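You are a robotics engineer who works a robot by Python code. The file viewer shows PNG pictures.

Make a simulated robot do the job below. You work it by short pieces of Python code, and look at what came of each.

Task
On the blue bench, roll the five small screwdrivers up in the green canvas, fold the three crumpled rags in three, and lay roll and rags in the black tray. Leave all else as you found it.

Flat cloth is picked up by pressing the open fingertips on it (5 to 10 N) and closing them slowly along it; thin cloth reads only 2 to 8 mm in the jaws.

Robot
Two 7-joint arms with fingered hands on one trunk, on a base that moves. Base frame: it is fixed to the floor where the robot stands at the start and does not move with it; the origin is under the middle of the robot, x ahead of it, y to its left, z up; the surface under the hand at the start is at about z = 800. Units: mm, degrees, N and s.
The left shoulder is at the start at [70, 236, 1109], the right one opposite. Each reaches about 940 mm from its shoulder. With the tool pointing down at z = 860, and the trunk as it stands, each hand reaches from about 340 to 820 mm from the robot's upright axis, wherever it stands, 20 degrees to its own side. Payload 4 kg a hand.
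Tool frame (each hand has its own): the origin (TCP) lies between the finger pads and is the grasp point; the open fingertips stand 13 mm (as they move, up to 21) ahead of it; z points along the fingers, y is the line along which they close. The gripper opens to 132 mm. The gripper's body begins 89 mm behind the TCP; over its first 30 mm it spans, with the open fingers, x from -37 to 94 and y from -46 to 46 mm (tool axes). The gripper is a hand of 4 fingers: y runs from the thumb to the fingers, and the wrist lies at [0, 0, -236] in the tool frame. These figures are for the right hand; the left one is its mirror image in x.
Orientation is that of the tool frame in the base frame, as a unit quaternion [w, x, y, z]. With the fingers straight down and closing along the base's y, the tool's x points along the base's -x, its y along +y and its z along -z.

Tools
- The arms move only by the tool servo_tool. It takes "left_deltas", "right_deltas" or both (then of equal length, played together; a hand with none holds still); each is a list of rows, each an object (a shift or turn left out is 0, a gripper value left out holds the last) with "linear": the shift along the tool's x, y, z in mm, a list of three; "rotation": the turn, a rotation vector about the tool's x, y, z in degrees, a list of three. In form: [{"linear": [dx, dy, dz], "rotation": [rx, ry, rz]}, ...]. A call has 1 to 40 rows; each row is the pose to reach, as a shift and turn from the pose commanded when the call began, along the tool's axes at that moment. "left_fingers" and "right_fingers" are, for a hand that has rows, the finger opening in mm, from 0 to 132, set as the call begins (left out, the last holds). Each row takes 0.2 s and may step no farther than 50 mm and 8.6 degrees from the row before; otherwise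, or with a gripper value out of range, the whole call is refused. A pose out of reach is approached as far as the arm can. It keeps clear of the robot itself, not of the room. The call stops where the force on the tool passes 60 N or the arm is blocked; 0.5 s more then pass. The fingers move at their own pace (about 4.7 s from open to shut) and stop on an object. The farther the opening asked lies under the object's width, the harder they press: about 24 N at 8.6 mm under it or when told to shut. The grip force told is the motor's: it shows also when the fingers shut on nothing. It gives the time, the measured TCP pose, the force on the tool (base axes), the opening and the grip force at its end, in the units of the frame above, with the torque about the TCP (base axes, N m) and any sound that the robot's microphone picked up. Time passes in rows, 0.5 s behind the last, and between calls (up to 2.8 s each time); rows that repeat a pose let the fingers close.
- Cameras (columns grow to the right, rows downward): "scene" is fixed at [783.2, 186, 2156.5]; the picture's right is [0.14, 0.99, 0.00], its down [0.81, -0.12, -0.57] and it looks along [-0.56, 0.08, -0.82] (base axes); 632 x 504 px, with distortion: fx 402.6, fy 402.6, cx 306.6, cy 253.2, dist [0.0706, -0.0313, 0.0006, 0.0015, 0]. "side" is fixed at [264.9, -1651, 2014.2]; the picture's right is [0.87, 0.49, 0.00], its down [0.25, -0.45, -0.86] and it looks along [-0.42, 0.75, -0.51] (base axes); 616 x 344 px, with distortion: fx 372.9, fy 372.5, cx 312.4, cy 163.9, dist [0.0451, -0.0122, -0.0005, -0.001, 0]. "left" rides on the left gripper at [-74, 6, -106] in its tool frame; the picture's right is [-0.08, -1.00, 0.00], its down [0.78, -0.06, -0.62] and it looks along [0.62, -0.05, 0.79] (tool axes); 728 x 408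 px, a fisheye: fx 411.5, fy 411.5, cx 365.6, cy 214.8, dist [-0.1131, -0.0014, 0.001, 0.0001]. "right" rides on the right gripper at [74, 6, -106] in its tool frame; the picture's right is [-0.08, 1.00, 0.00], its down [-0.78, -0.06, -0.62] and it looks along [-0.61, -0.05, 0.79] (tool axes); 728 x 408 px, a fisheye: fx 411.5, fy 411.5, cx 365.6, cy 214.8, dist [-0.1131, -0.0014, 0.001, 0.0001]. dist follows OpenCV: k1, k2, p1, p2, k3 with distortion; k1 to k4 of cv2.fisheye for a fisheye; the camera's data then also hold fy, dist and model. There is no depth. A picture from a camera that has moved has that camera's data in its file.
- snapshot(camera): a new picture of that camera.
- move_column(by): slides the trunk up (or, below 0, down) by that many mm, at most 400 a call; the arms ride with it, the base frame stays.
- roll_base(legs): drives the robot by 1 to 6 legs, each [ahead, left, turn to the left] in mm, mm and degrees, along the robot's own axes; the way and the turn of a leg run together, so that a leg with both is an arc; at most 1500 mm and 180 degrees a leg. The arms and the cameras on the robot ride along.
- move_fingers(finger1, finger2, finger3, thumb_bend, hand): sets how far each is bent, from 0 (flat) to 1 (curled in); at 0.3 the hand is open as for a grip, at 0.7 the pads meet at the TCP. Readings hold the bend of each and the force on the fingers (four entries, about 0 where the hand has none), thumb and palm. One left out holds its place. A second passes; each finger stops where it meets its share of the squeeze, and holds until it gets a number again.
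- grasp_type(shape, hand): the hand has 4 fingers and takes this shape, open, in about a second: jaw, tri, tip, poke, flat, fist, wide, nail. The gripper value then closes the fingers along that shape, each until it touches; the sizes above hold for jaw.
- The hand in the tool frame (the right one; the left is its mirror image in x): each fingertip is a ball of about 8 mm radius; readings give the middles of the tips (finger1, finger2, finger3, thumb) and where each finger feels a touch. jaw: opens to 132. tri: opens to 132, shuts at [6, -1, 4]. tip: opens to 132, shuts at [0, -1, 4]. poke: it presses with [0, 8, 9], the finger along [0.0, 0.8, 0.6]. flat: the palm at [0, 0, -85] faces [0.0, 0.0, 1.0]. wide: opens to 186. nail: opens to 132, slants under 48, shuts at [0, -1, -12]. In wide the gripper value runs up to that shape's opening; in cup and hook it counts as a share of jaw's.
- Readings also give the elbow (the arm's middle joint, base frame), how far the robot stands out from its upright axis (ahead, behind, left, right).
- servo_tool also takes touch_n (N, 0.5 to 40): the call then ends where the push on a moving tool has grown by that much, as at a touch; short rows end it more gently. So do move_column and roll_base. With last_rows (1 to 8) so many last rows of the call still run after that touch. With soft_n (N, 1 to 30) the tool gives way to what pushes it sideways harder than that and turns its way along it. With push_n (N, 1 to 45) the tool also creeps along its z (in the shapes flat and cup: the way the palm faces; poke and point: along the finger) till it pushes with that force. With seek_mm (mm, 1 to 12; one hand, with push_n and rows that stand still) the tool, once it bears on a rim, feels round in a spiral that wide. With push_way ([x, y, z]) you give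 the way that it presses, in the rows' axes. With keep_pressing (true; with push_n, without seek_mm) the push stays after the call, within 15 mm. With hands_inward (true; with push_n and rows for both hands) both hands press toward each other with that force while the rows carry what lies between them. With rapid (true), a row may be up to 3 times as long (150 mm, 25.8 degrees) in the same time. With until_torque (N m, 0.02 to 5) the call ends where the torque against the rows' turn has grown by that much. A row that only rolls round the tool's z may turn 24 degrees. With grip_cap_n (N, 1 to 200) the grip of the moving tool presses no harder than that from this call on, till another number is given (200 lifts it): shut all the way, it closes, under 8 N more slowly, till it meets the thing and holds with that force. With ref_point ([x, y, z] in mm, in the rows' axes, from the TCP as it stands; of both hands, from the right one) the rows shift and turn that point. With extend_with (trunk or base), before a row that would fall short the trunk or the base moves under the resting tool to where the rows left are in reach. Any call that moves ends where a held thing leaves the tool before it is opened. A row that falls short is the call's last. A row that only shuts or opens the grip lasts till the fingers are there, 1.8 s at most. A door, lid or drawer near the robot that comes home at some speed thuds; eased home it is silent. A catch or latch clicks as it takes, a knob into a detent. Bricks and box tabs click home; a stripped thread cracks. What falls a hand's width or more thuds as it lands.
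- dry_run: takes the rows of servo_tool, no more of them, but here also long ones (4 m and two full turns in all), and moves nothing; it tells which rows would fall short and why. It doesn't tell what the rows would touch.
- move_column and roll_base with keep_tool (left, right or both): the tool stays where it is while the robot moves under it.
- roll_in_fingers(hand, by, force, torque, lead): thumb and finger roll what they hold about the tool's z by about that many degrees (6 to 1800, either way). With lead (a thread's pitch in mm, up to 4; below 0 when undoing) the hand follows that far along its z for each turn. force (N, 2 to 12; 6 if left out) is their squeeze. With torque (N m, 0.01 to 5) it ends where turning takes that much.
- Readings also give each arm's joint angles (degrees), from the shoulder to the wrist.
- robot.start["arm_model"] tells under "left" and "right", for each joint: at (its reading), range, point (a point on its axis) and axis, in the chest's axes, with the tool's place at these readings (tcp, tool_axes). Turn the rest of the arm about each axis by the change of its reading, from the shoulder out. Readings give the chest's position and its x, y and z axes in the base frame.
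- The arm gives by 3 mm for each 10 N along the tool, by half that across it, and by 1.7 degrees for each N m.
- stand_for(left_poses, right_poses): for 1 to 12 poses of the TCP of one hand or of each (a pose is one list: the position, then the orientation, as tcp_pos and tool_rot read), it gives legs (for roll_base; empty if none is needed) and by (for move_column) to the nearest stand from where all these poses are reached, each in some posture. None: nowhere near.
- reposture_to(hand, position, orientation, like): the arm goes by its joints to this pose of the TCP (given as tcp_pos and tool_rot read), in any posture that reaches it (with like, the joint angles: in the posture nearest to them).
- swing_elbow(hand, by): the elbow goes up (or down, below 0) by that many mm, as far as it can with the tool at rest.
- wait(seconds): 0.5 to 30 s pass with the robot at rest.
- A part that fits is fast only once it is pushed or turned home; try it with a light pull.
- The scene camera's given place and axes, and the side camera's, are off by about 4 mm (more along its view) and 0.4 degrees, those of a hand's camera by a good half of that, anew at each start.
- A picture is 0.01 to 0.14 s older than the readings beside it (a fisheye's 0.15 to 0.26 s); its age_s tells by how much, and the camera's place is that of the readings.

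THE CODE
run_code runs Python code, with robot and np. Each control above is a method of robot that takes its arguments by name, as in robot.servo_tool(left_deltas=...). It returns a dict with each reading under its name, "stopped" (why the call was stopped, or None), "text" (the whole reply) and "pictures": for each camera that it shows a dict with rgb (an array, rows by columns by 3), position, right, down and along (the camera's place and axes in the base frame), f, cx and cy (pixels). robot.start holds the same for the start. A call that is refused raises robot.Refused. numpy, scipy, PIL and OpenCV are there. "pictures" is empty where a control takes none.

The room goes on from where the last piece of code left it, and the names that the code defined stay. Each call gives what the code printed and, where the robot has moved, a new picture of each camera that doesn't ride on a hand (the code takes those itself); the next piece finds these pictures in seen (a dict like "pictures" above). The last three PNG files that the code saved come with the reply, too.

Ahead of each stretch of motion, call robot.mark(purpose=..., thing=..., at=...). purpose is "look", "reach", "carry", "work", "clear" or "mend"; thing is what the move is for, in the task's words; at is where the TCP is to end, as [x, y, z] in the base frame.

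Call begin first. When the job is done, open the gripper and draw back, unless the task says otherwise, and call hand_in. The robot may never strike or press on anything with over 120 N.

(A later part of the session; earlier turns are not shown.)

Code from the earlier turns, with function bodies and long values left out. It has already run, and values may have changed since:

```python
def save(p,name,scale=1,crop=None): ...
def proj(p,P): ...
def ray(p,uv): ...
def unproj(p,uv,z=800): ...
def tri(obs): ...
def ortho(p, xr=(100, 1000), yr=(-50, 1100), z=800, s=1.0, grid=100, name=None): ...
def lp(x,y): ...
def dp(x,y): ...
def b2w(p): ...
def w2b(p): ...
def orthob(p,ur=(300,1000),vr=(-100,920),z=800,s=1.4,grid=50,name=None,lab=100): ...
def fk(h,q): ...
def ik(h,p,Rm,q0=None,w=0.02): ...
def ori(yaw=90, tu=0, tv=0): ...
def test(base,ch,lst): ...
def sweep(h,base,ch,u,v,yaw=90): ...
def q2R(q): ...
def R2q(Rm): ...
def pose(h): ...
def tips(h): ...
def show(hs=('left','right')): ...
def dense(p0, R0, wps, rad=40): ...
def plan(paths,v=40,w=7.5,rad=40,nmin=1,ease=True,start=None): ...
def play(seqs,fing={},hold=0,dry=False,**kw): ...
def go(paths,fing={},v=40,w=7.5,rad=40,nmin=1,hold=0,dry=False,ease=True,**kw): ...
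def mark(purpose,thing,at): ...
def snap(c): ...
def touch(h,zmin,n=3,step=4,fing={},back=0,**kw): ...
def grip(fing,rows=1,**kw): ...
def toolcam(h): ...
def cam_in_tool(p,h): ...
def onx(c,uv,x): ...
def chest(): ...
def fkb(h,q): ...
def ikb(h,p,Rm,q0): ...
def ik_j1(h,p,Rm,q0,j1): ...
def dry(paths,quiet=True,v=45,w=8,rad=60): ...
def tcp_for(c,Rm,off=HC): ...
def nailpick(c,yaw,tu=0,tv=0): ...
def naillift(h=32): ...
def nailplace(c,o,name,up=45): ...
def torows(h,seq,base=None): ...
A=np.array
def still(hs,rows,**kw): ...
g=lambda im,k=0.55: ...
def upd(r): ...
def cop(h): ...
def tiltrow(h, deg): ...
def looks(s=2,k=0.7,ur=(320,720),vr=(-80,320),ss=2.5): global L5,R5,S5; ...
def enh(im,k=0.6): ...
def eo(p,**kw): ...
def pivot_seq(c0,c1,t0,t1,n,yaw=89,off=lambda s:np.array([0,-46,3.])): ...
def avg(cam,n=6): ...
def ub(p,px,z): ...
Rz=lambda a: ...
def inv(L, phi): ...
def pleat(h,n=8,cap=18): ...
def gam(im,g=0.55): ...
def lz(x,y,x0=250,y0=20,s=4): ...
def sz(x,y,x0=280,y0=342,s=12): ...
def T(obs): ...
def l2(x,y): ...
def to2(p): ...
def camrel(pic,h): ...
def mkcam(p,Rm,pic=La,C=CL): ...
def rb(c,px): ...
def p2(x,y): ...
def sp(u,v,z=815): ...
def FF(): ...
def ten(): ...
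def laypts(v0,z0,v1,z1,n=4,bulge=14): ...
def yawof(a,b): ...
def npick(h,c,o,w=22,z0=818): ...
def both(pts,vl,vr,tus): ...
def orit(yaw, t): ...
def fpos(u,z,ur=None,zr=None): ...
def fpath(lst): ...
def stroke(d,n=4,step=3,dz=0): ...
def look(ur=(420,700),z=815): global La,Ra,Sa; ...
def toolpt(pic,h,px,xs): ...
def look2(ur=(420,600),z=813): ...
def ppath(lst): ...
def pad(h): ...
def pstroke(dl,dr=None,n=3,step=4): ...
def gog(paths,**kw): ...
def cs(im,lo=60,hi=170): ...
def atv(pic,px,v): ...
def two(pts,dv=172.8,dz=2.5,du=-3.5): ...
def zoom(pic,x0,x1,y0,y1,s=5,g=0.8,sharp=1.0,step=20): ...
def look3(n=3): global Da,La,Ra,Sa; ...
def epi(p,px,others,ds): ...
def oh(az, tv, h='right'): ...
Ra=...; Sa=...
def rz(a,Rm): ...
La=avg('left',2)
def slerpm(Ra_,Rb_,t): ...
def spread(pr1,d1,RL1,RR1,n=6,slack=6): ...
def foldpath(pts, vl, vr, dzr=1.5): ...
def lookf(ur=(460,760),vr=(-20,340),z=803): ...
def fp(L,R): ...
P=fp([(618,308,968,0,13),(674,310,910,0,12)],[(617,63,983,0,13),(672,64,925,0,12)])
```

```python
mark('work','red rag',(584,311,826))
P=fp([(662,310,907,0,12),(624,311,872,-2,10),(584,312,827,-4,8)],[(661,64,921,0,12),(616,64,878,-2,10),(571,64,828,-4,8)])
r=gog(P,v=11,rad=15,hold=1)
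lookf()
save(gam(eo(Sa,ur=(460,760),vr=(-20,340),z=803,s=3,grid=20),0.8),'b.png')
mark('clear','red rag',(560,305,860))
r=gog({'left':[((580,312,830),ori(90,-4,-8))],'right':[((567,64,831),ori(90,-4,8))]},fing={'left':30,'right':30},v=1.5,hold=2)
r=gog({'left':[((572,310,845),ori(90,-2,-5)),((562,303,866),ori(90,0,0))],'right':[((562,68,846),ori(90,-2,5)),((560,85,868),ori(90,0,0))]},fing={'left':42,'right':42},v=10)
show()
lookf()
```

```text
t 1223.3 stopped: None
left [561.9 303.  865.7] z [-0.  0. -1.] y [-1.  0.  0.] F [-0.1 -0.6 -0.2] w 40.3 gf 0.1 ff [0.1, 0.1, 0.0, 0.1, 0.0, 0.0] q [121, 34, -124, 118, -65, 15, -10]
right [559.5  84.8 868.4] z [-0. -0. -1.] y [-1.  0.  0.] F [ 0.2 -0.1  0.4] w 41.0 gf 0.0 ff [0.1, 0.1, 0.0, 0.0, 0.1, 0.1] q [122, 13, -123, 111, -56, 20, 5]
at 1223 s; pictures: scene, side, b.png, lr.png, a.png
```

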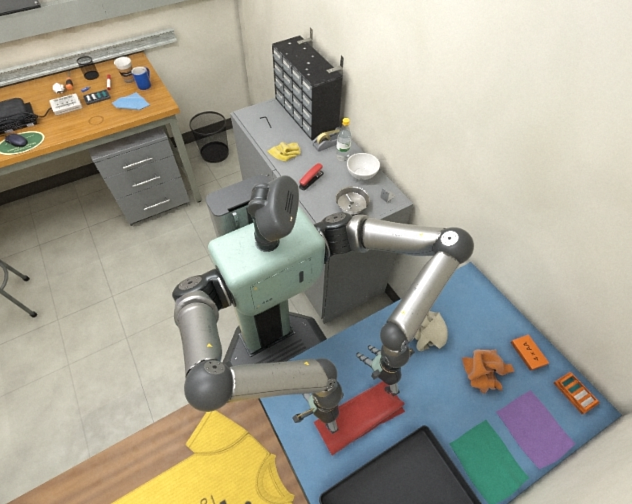

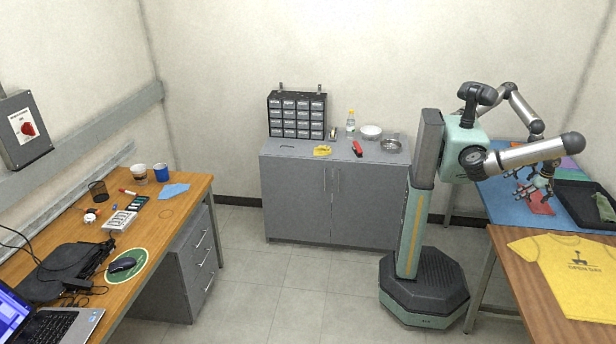

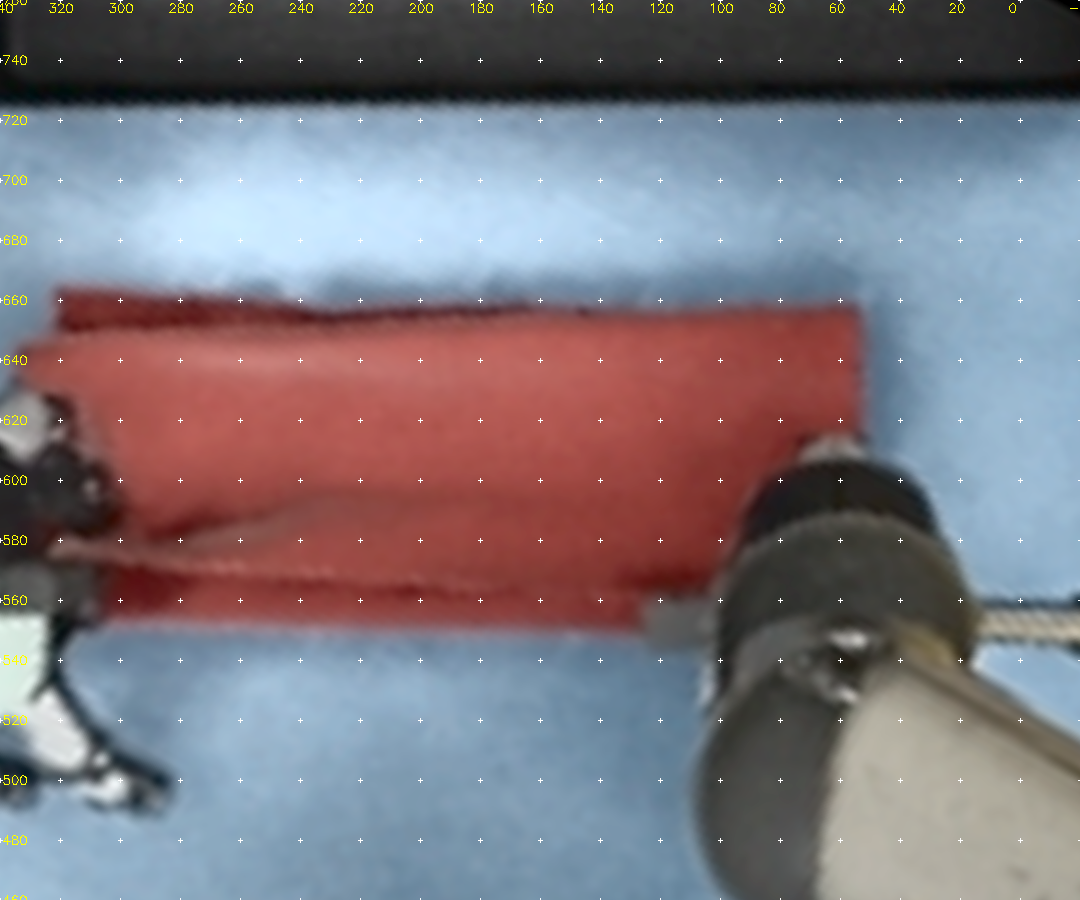

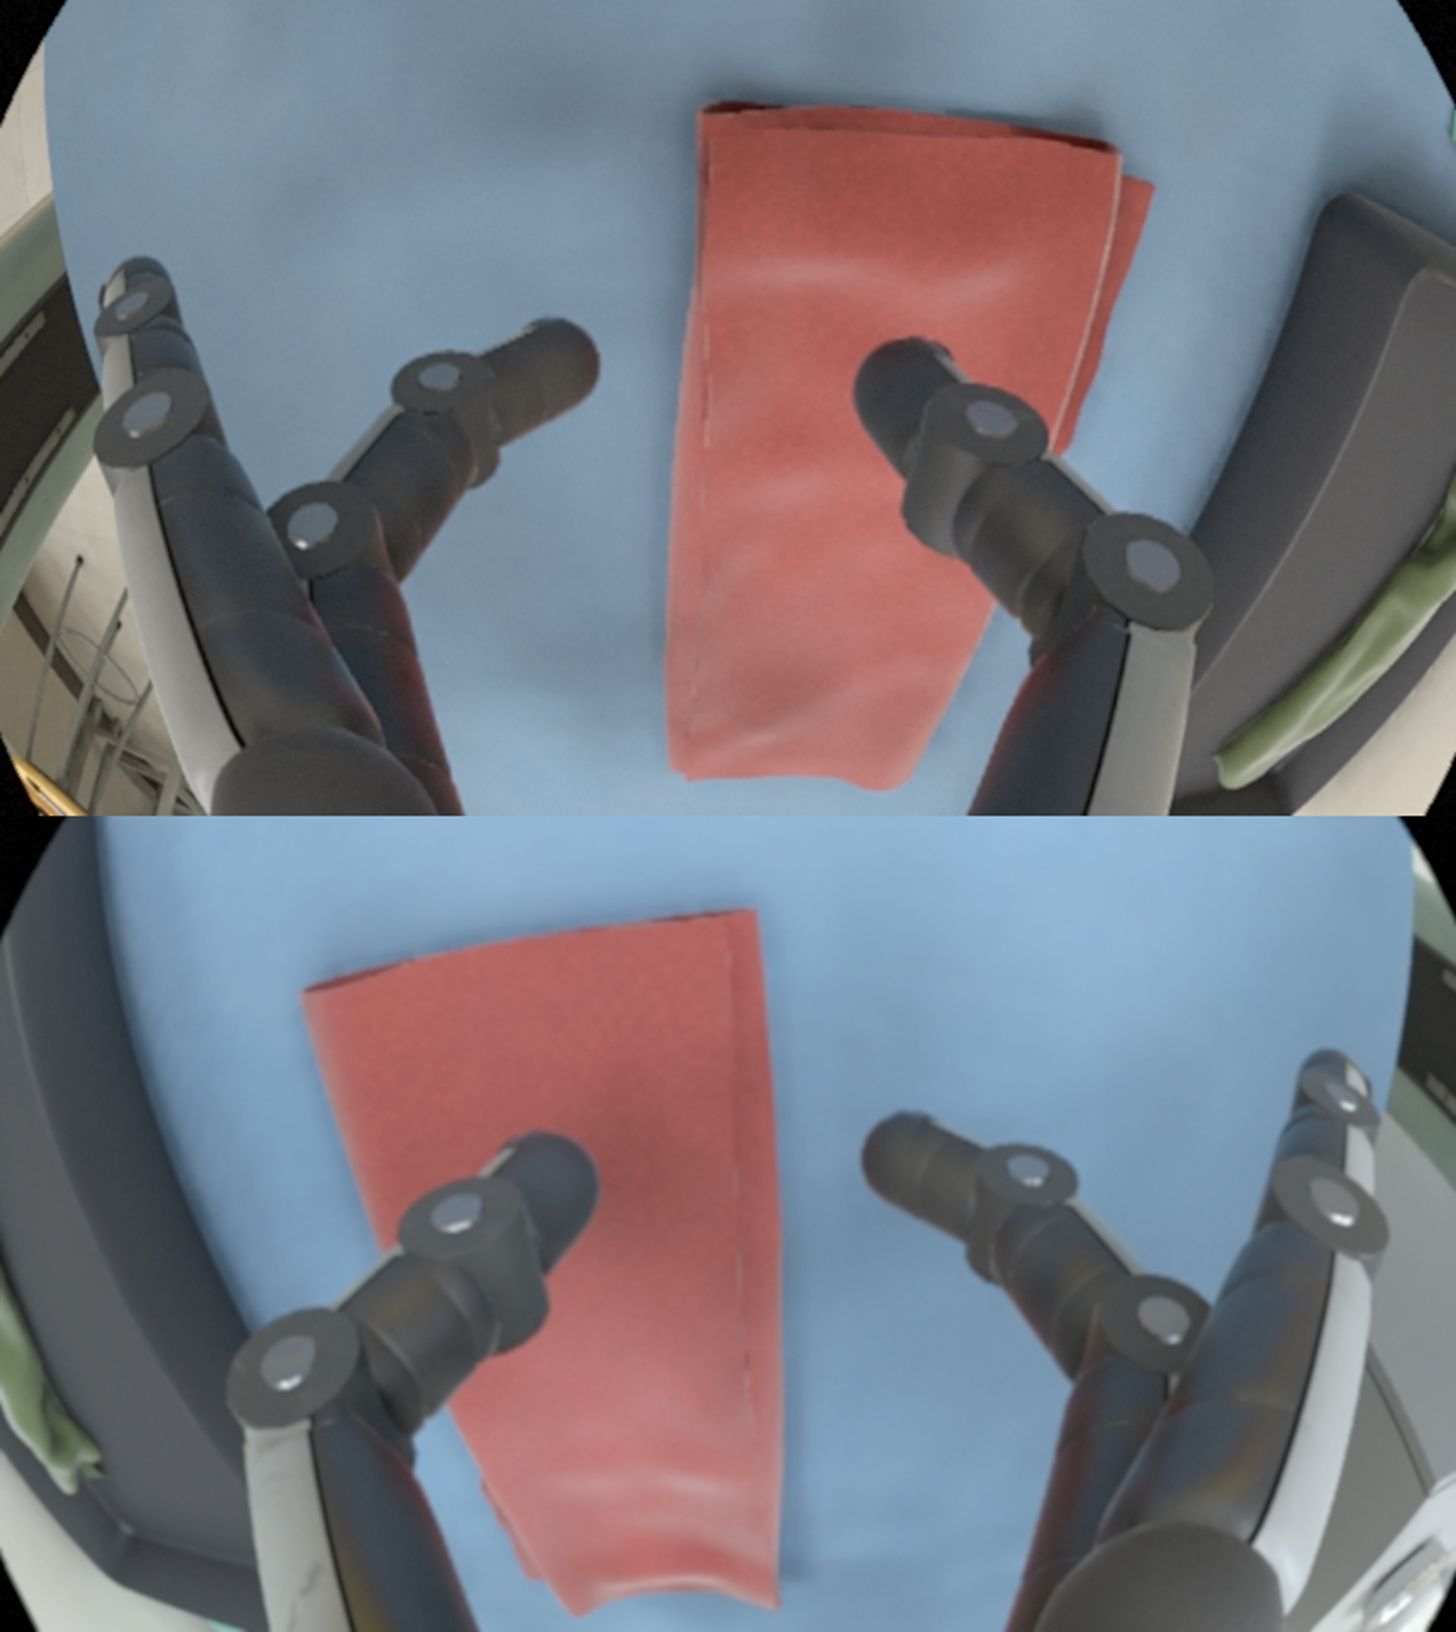

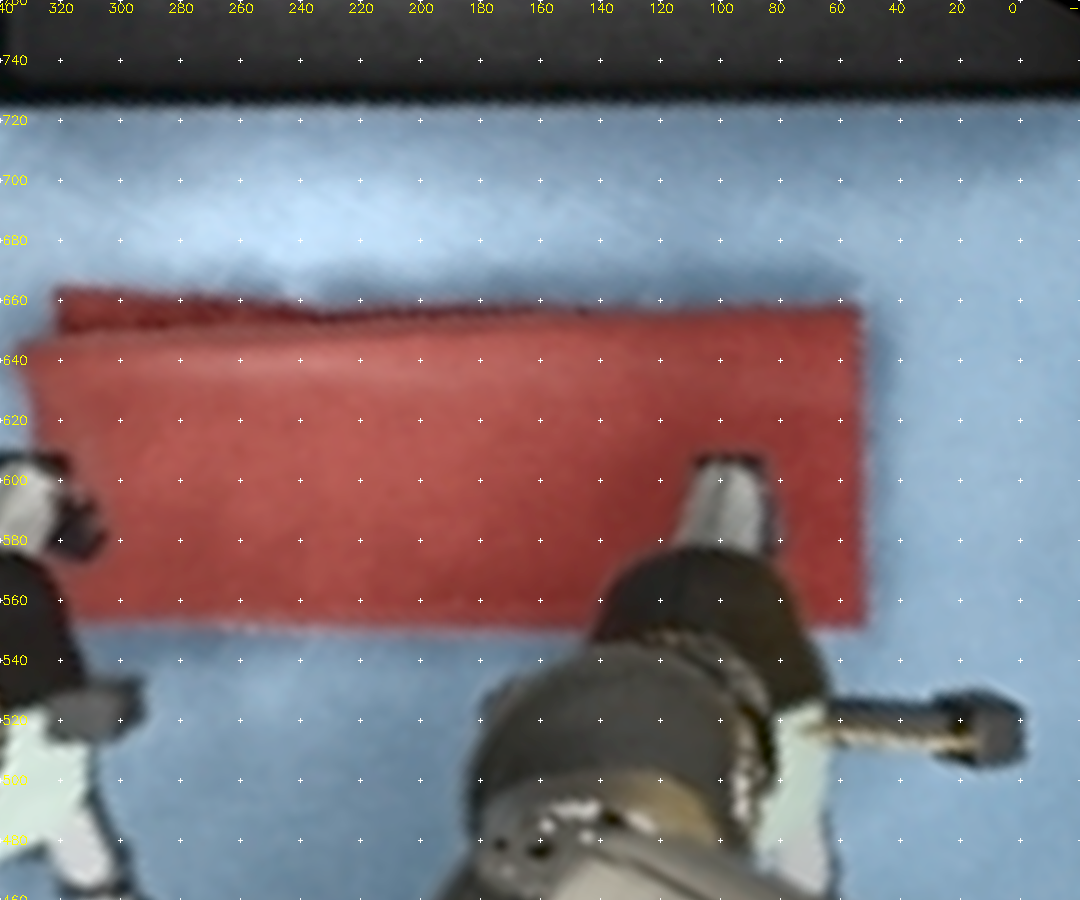

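```python
print(ub(La,p2(700,110),805),ub(La,p2(690,290),805),ub(Ra,p2(757,94),805),ub(Ra,p2(775,350),805))
def edgepinch(eL,vL,eR,vR,yaw=90,zL=817,zR=819.5):
    oQ=ori(yaw,2,0)
    r=gog({'left':[((eL+13,vL,zL+22),oQ),((eL+13,vL,zL+3),oQ)],'right':[((eR+13,vR,zR+22),oQ),((eR+13,vR,zR+3),oQ)]},fing={'left':34,'right':34},v=9)
    still(['left','right'],5,push_n=5)
    show()
mark('reach','red rag',(566,300,815))
edgepinch(553,300,550,88)
look3(2)
```

```text
[552.7 330.2 805. ] [552.9 286.4 805. ] [551.2  54.4 805. ] [551.2 119.1 805. ]
t 1226.4 stopped: None
left [566.  299.5 814.3] z [ 0.04  0.   -1.  ] y [-1.   -0.   -0.04] F [0.  0.  6.2] w 35.0 gf 0.0 ff [0.0, 4.6, 0.0, 0.1, 0.0, 0.0] q [114, 33, -126, 117, -61, 6, -9]
right [563.6  88.7 818.3] z [ 0.03 -0.   -1.  ] y [-1.    0.   -0.03] F [ 0.1 -0.5  5. ] w 34.6 gf 0.1 ff [0.1, 3.7, 0.0, 0.0, 0.0, 0.0] q [117, 10, -126, 110, -53, 13, 6]
at 1226 s; pictures: scene, side, lr.png
```

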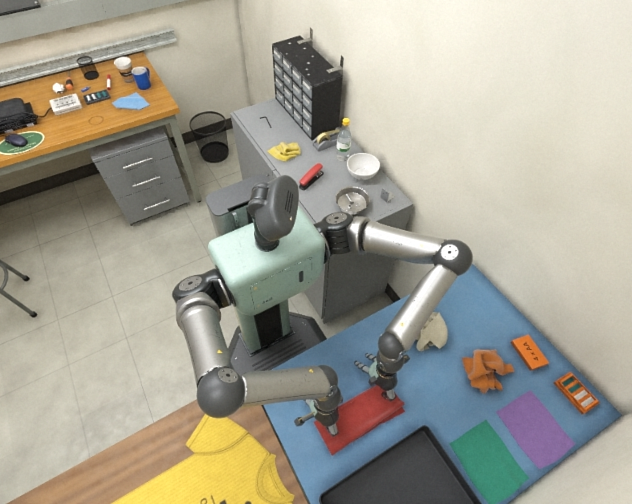

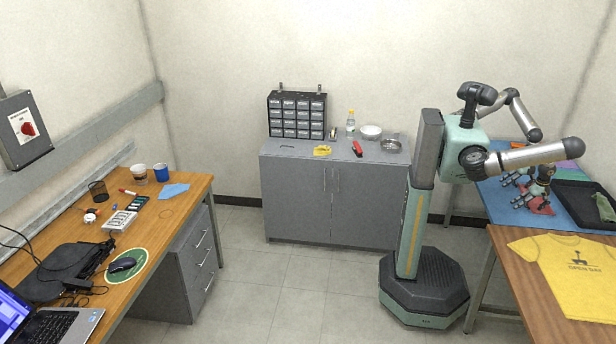

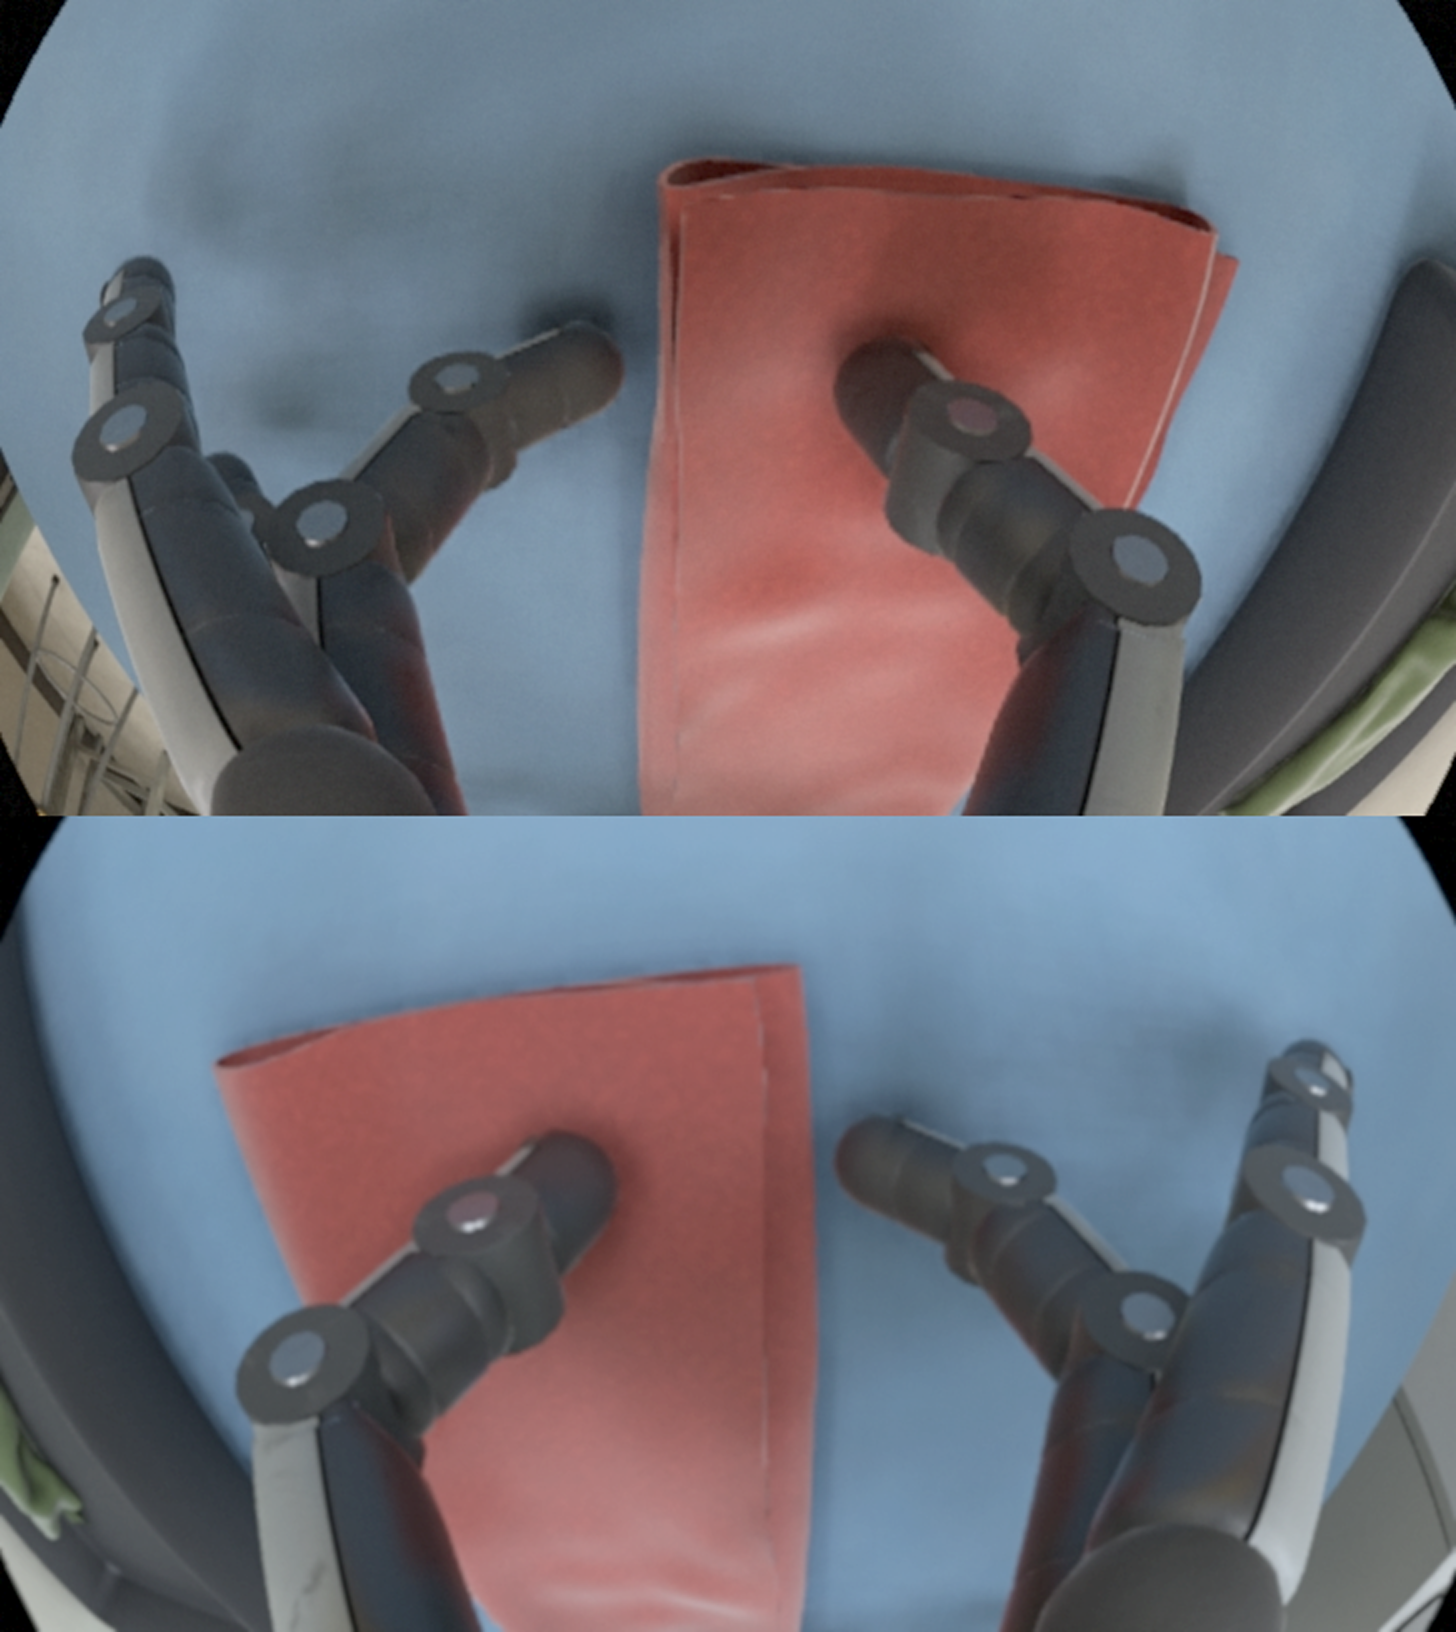

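```python
def closefwd(du=15,n=6,push=4):
    seqs={}
    for h in ('left','right'):
        p,Rm=pose(h); d=-Rm[:,1].copy(); d[2]=0; d/=np.linalg.norm(d)
        seqs[h]=[(p+d*du*(i+1)/n,Rm) for i in range(n)]
    play(seqs,{'left':0,'right':0},hold=4,push_n=push,grip_cap_n=24)
    show()
closefwd()
look3(2)
```

```text
t 1228.9 stopped: None
left [580.6 299.4 815.7] z [ 0.04  0.   -1.  ] y [-1.   -0.   -0.04] F [-2.1 -0.6  5.8] w 0.0 gf 0.1 ff [0.1, 5.2, 0.0, 0.1, 0.0, 0.1] q [114, 32, -125, 114, -61, 7, -11]
right [577.5  88.5 819.4] z [ 0.03 -0.   -1.  ] y [-1.    0.   -0.03] F [-0.4  0.1  4. ] w 3.4 gf 23.8 ff [0.0, 0.0, 0.0, 0.0, 0.0, 0.1] q [116, 10, -126, 108, -53, 14, 4]
at 1229 s; pictures: scene, side, lr.png
```

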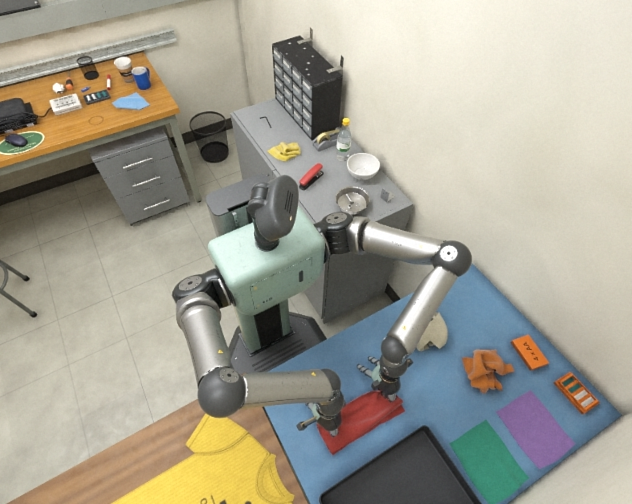

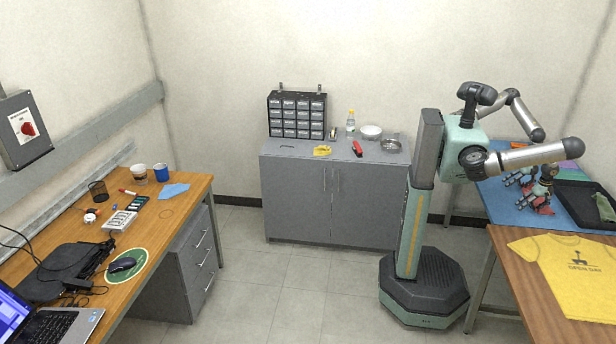

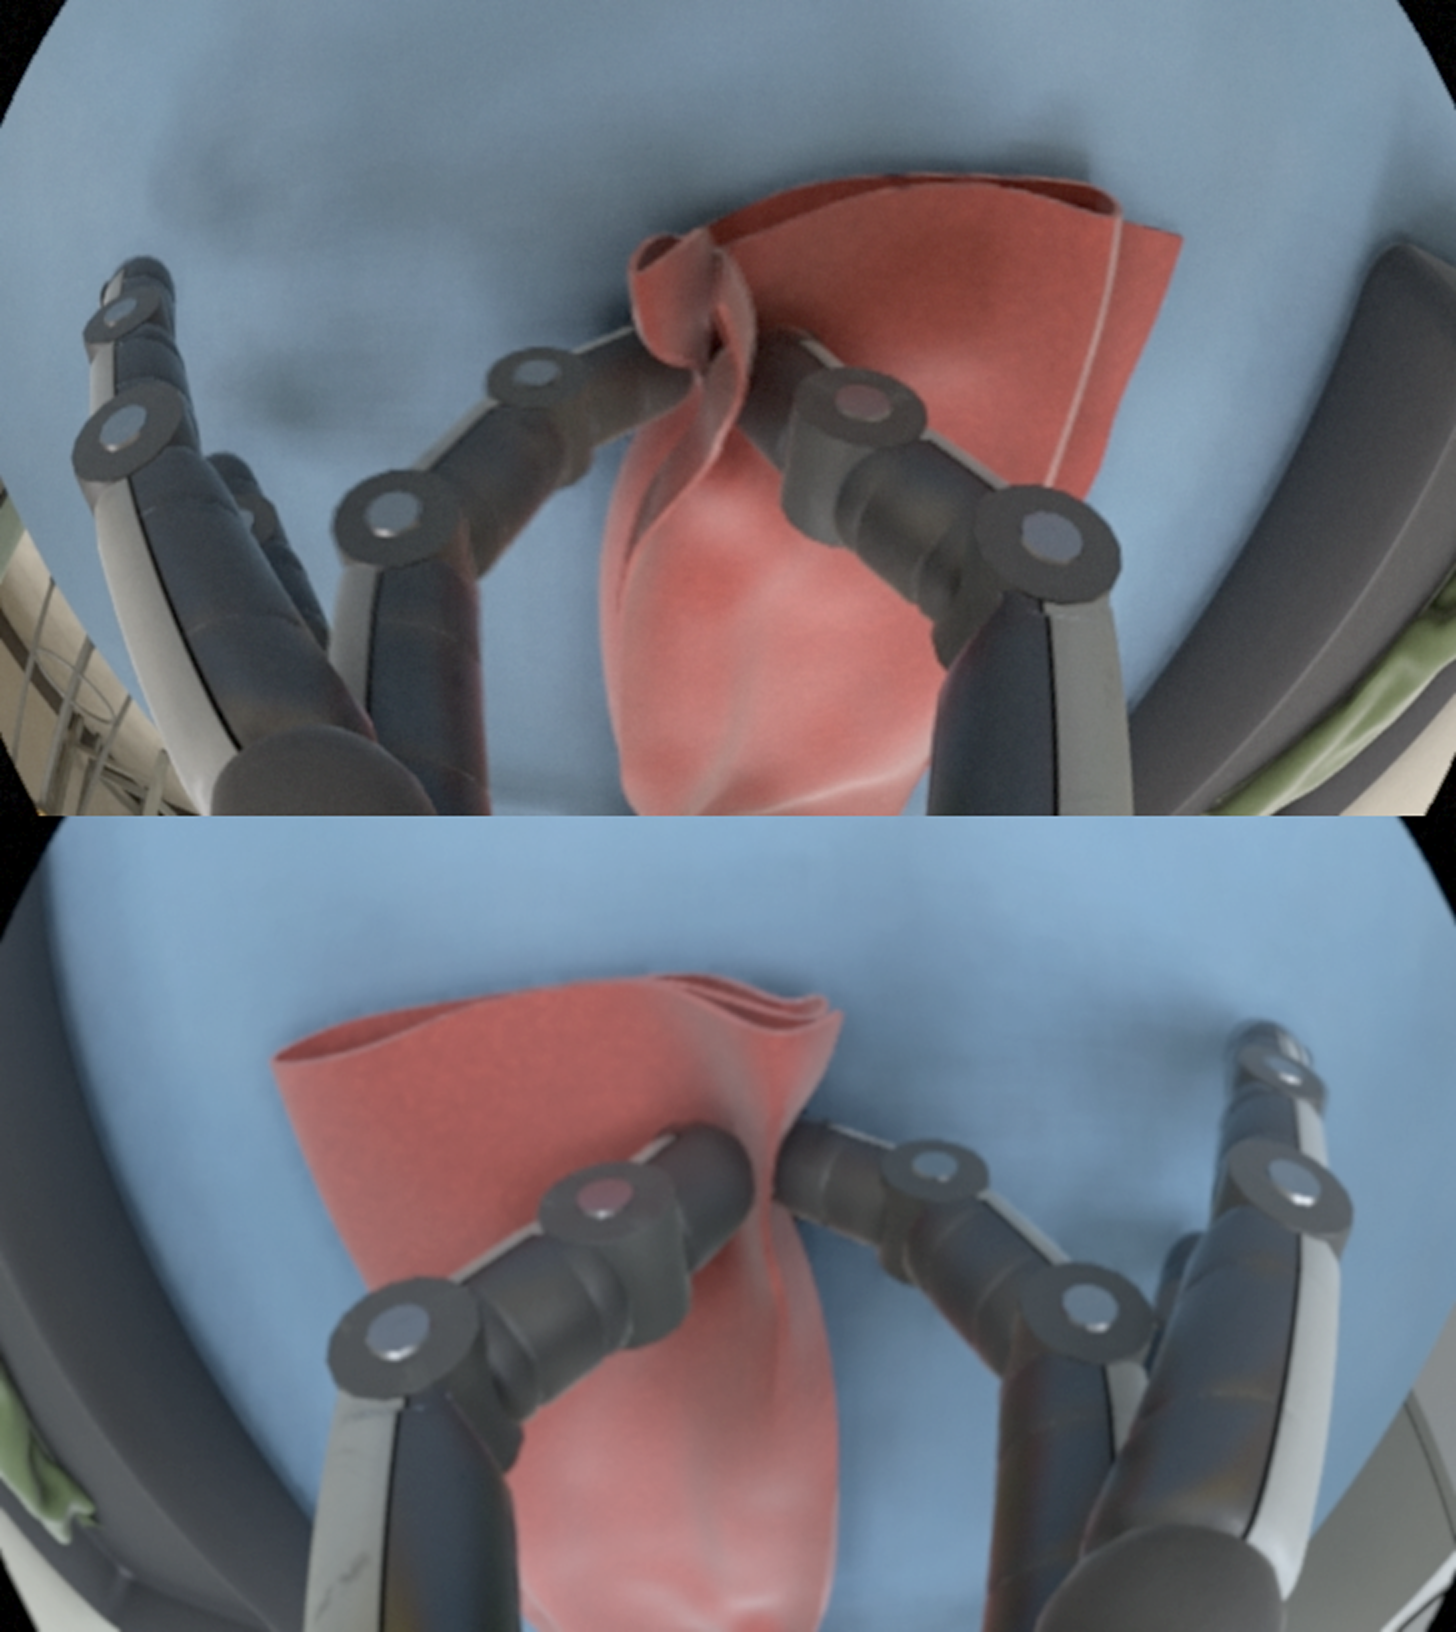

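```python
pl,Rl=pose('left');pr,Rr=pose('right')
r=gog({'left':[(pl+A([0,0,3.5]),Rl)],'right':[(pr+A([0,0,2]),Rr)]},v=2,hold=5)
show()
look3(2)
```

```text
t 1231.7 stopped: None
left [580.9 299.7 817. ] z [ 0.03  0.   -1.  ] y [-1.   -0.   -0.03] F [ 0.1 -1.1 -0.1] w 0.0 gf 24.1 ff [0.0, 0.0, 0.1, 0.0, 0.1, 0.0] q [114, 32, -125, 114, -62, 8, -11]
right [578.3  88.1 820.8] z [ 0.03 -0.   -1.  ] y [-1.    0.   -0.03] F [0.2 0.3 1. ] w 3.0 gf 23.8 ff [0.0, 0.1, 0.0, 0.0, 0.0, 0.0] q [116, 10, -126, 108, -54, 14, 4]
at 1232 s; pictures: scene, side, lr.png
```

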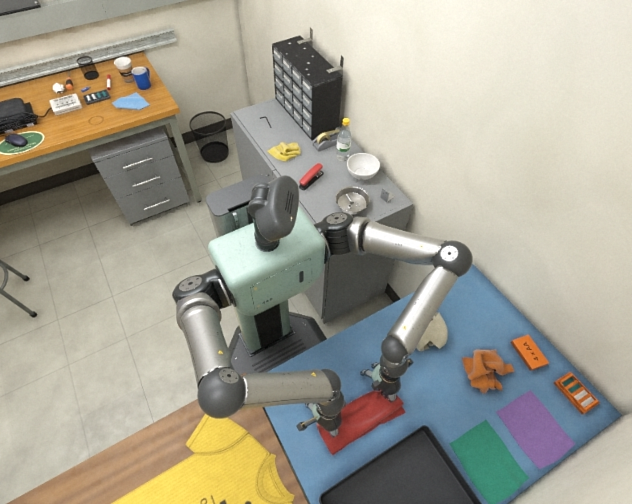

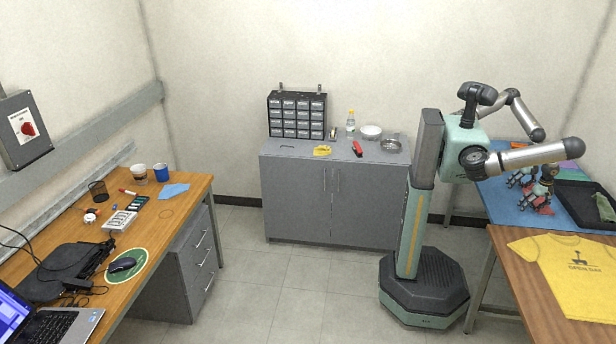

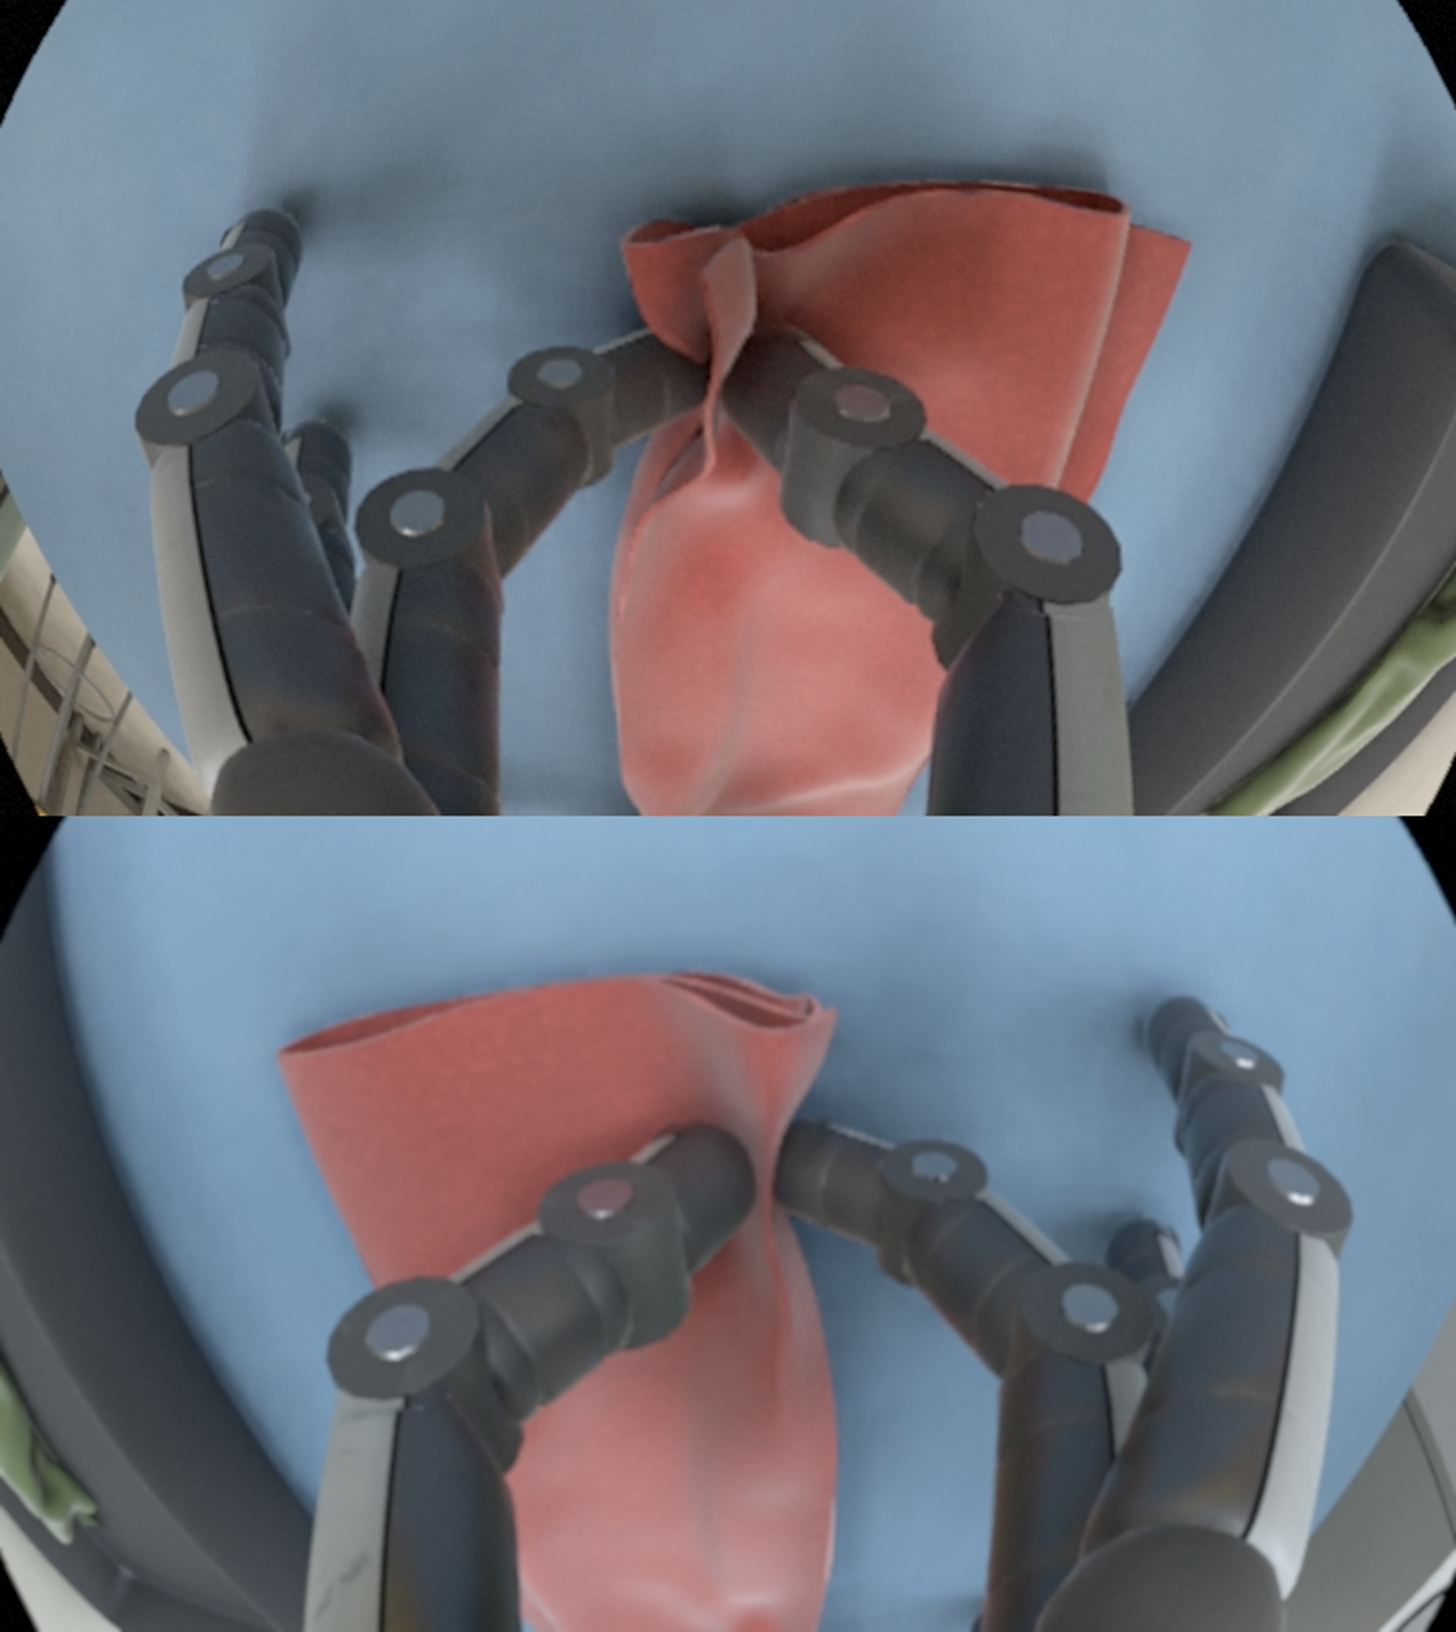

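```python
mark('carry','red rag',(770,300,850))
P=fp([(595,300,845,2,0),(635,300,895,2,0),(660,300,945,2,0)],[(592,88,848,2,0),(632,88,898,2,0),(657,88,948,2,0)])
r=gog(P,v=12,rad=20,hold=1)
show()
lookf(ur=(560,900))
```

```text
t 1235.2 stopped: None
left [660.2 300.  945.3] z [ 0.03 -0.   -1.  ] y [-1.   -0.   -0.03] F [-0.1 -0.8 -0.3] w 0.0 gf 24.3 ff [0.0, 0.0, 0.0, 0.0, 0.0, 0.1] q [125, 27, -122, 97, -70, 27, -23]
right [656.6  88.1 947.7] z [ 0.04  0.01 -1.  ] y [-1.    0.   -0.04] F [ 0.3 -0.1  0.2] w 3.0 gf 24.1 ff [0.0, 0.0, 0.0, 0.1, 0.0, 0.1] q [127, 8, -125, 92, -59, 34, -8]
at 1237 s; pictures: scene, side, lr.png, a.png
```

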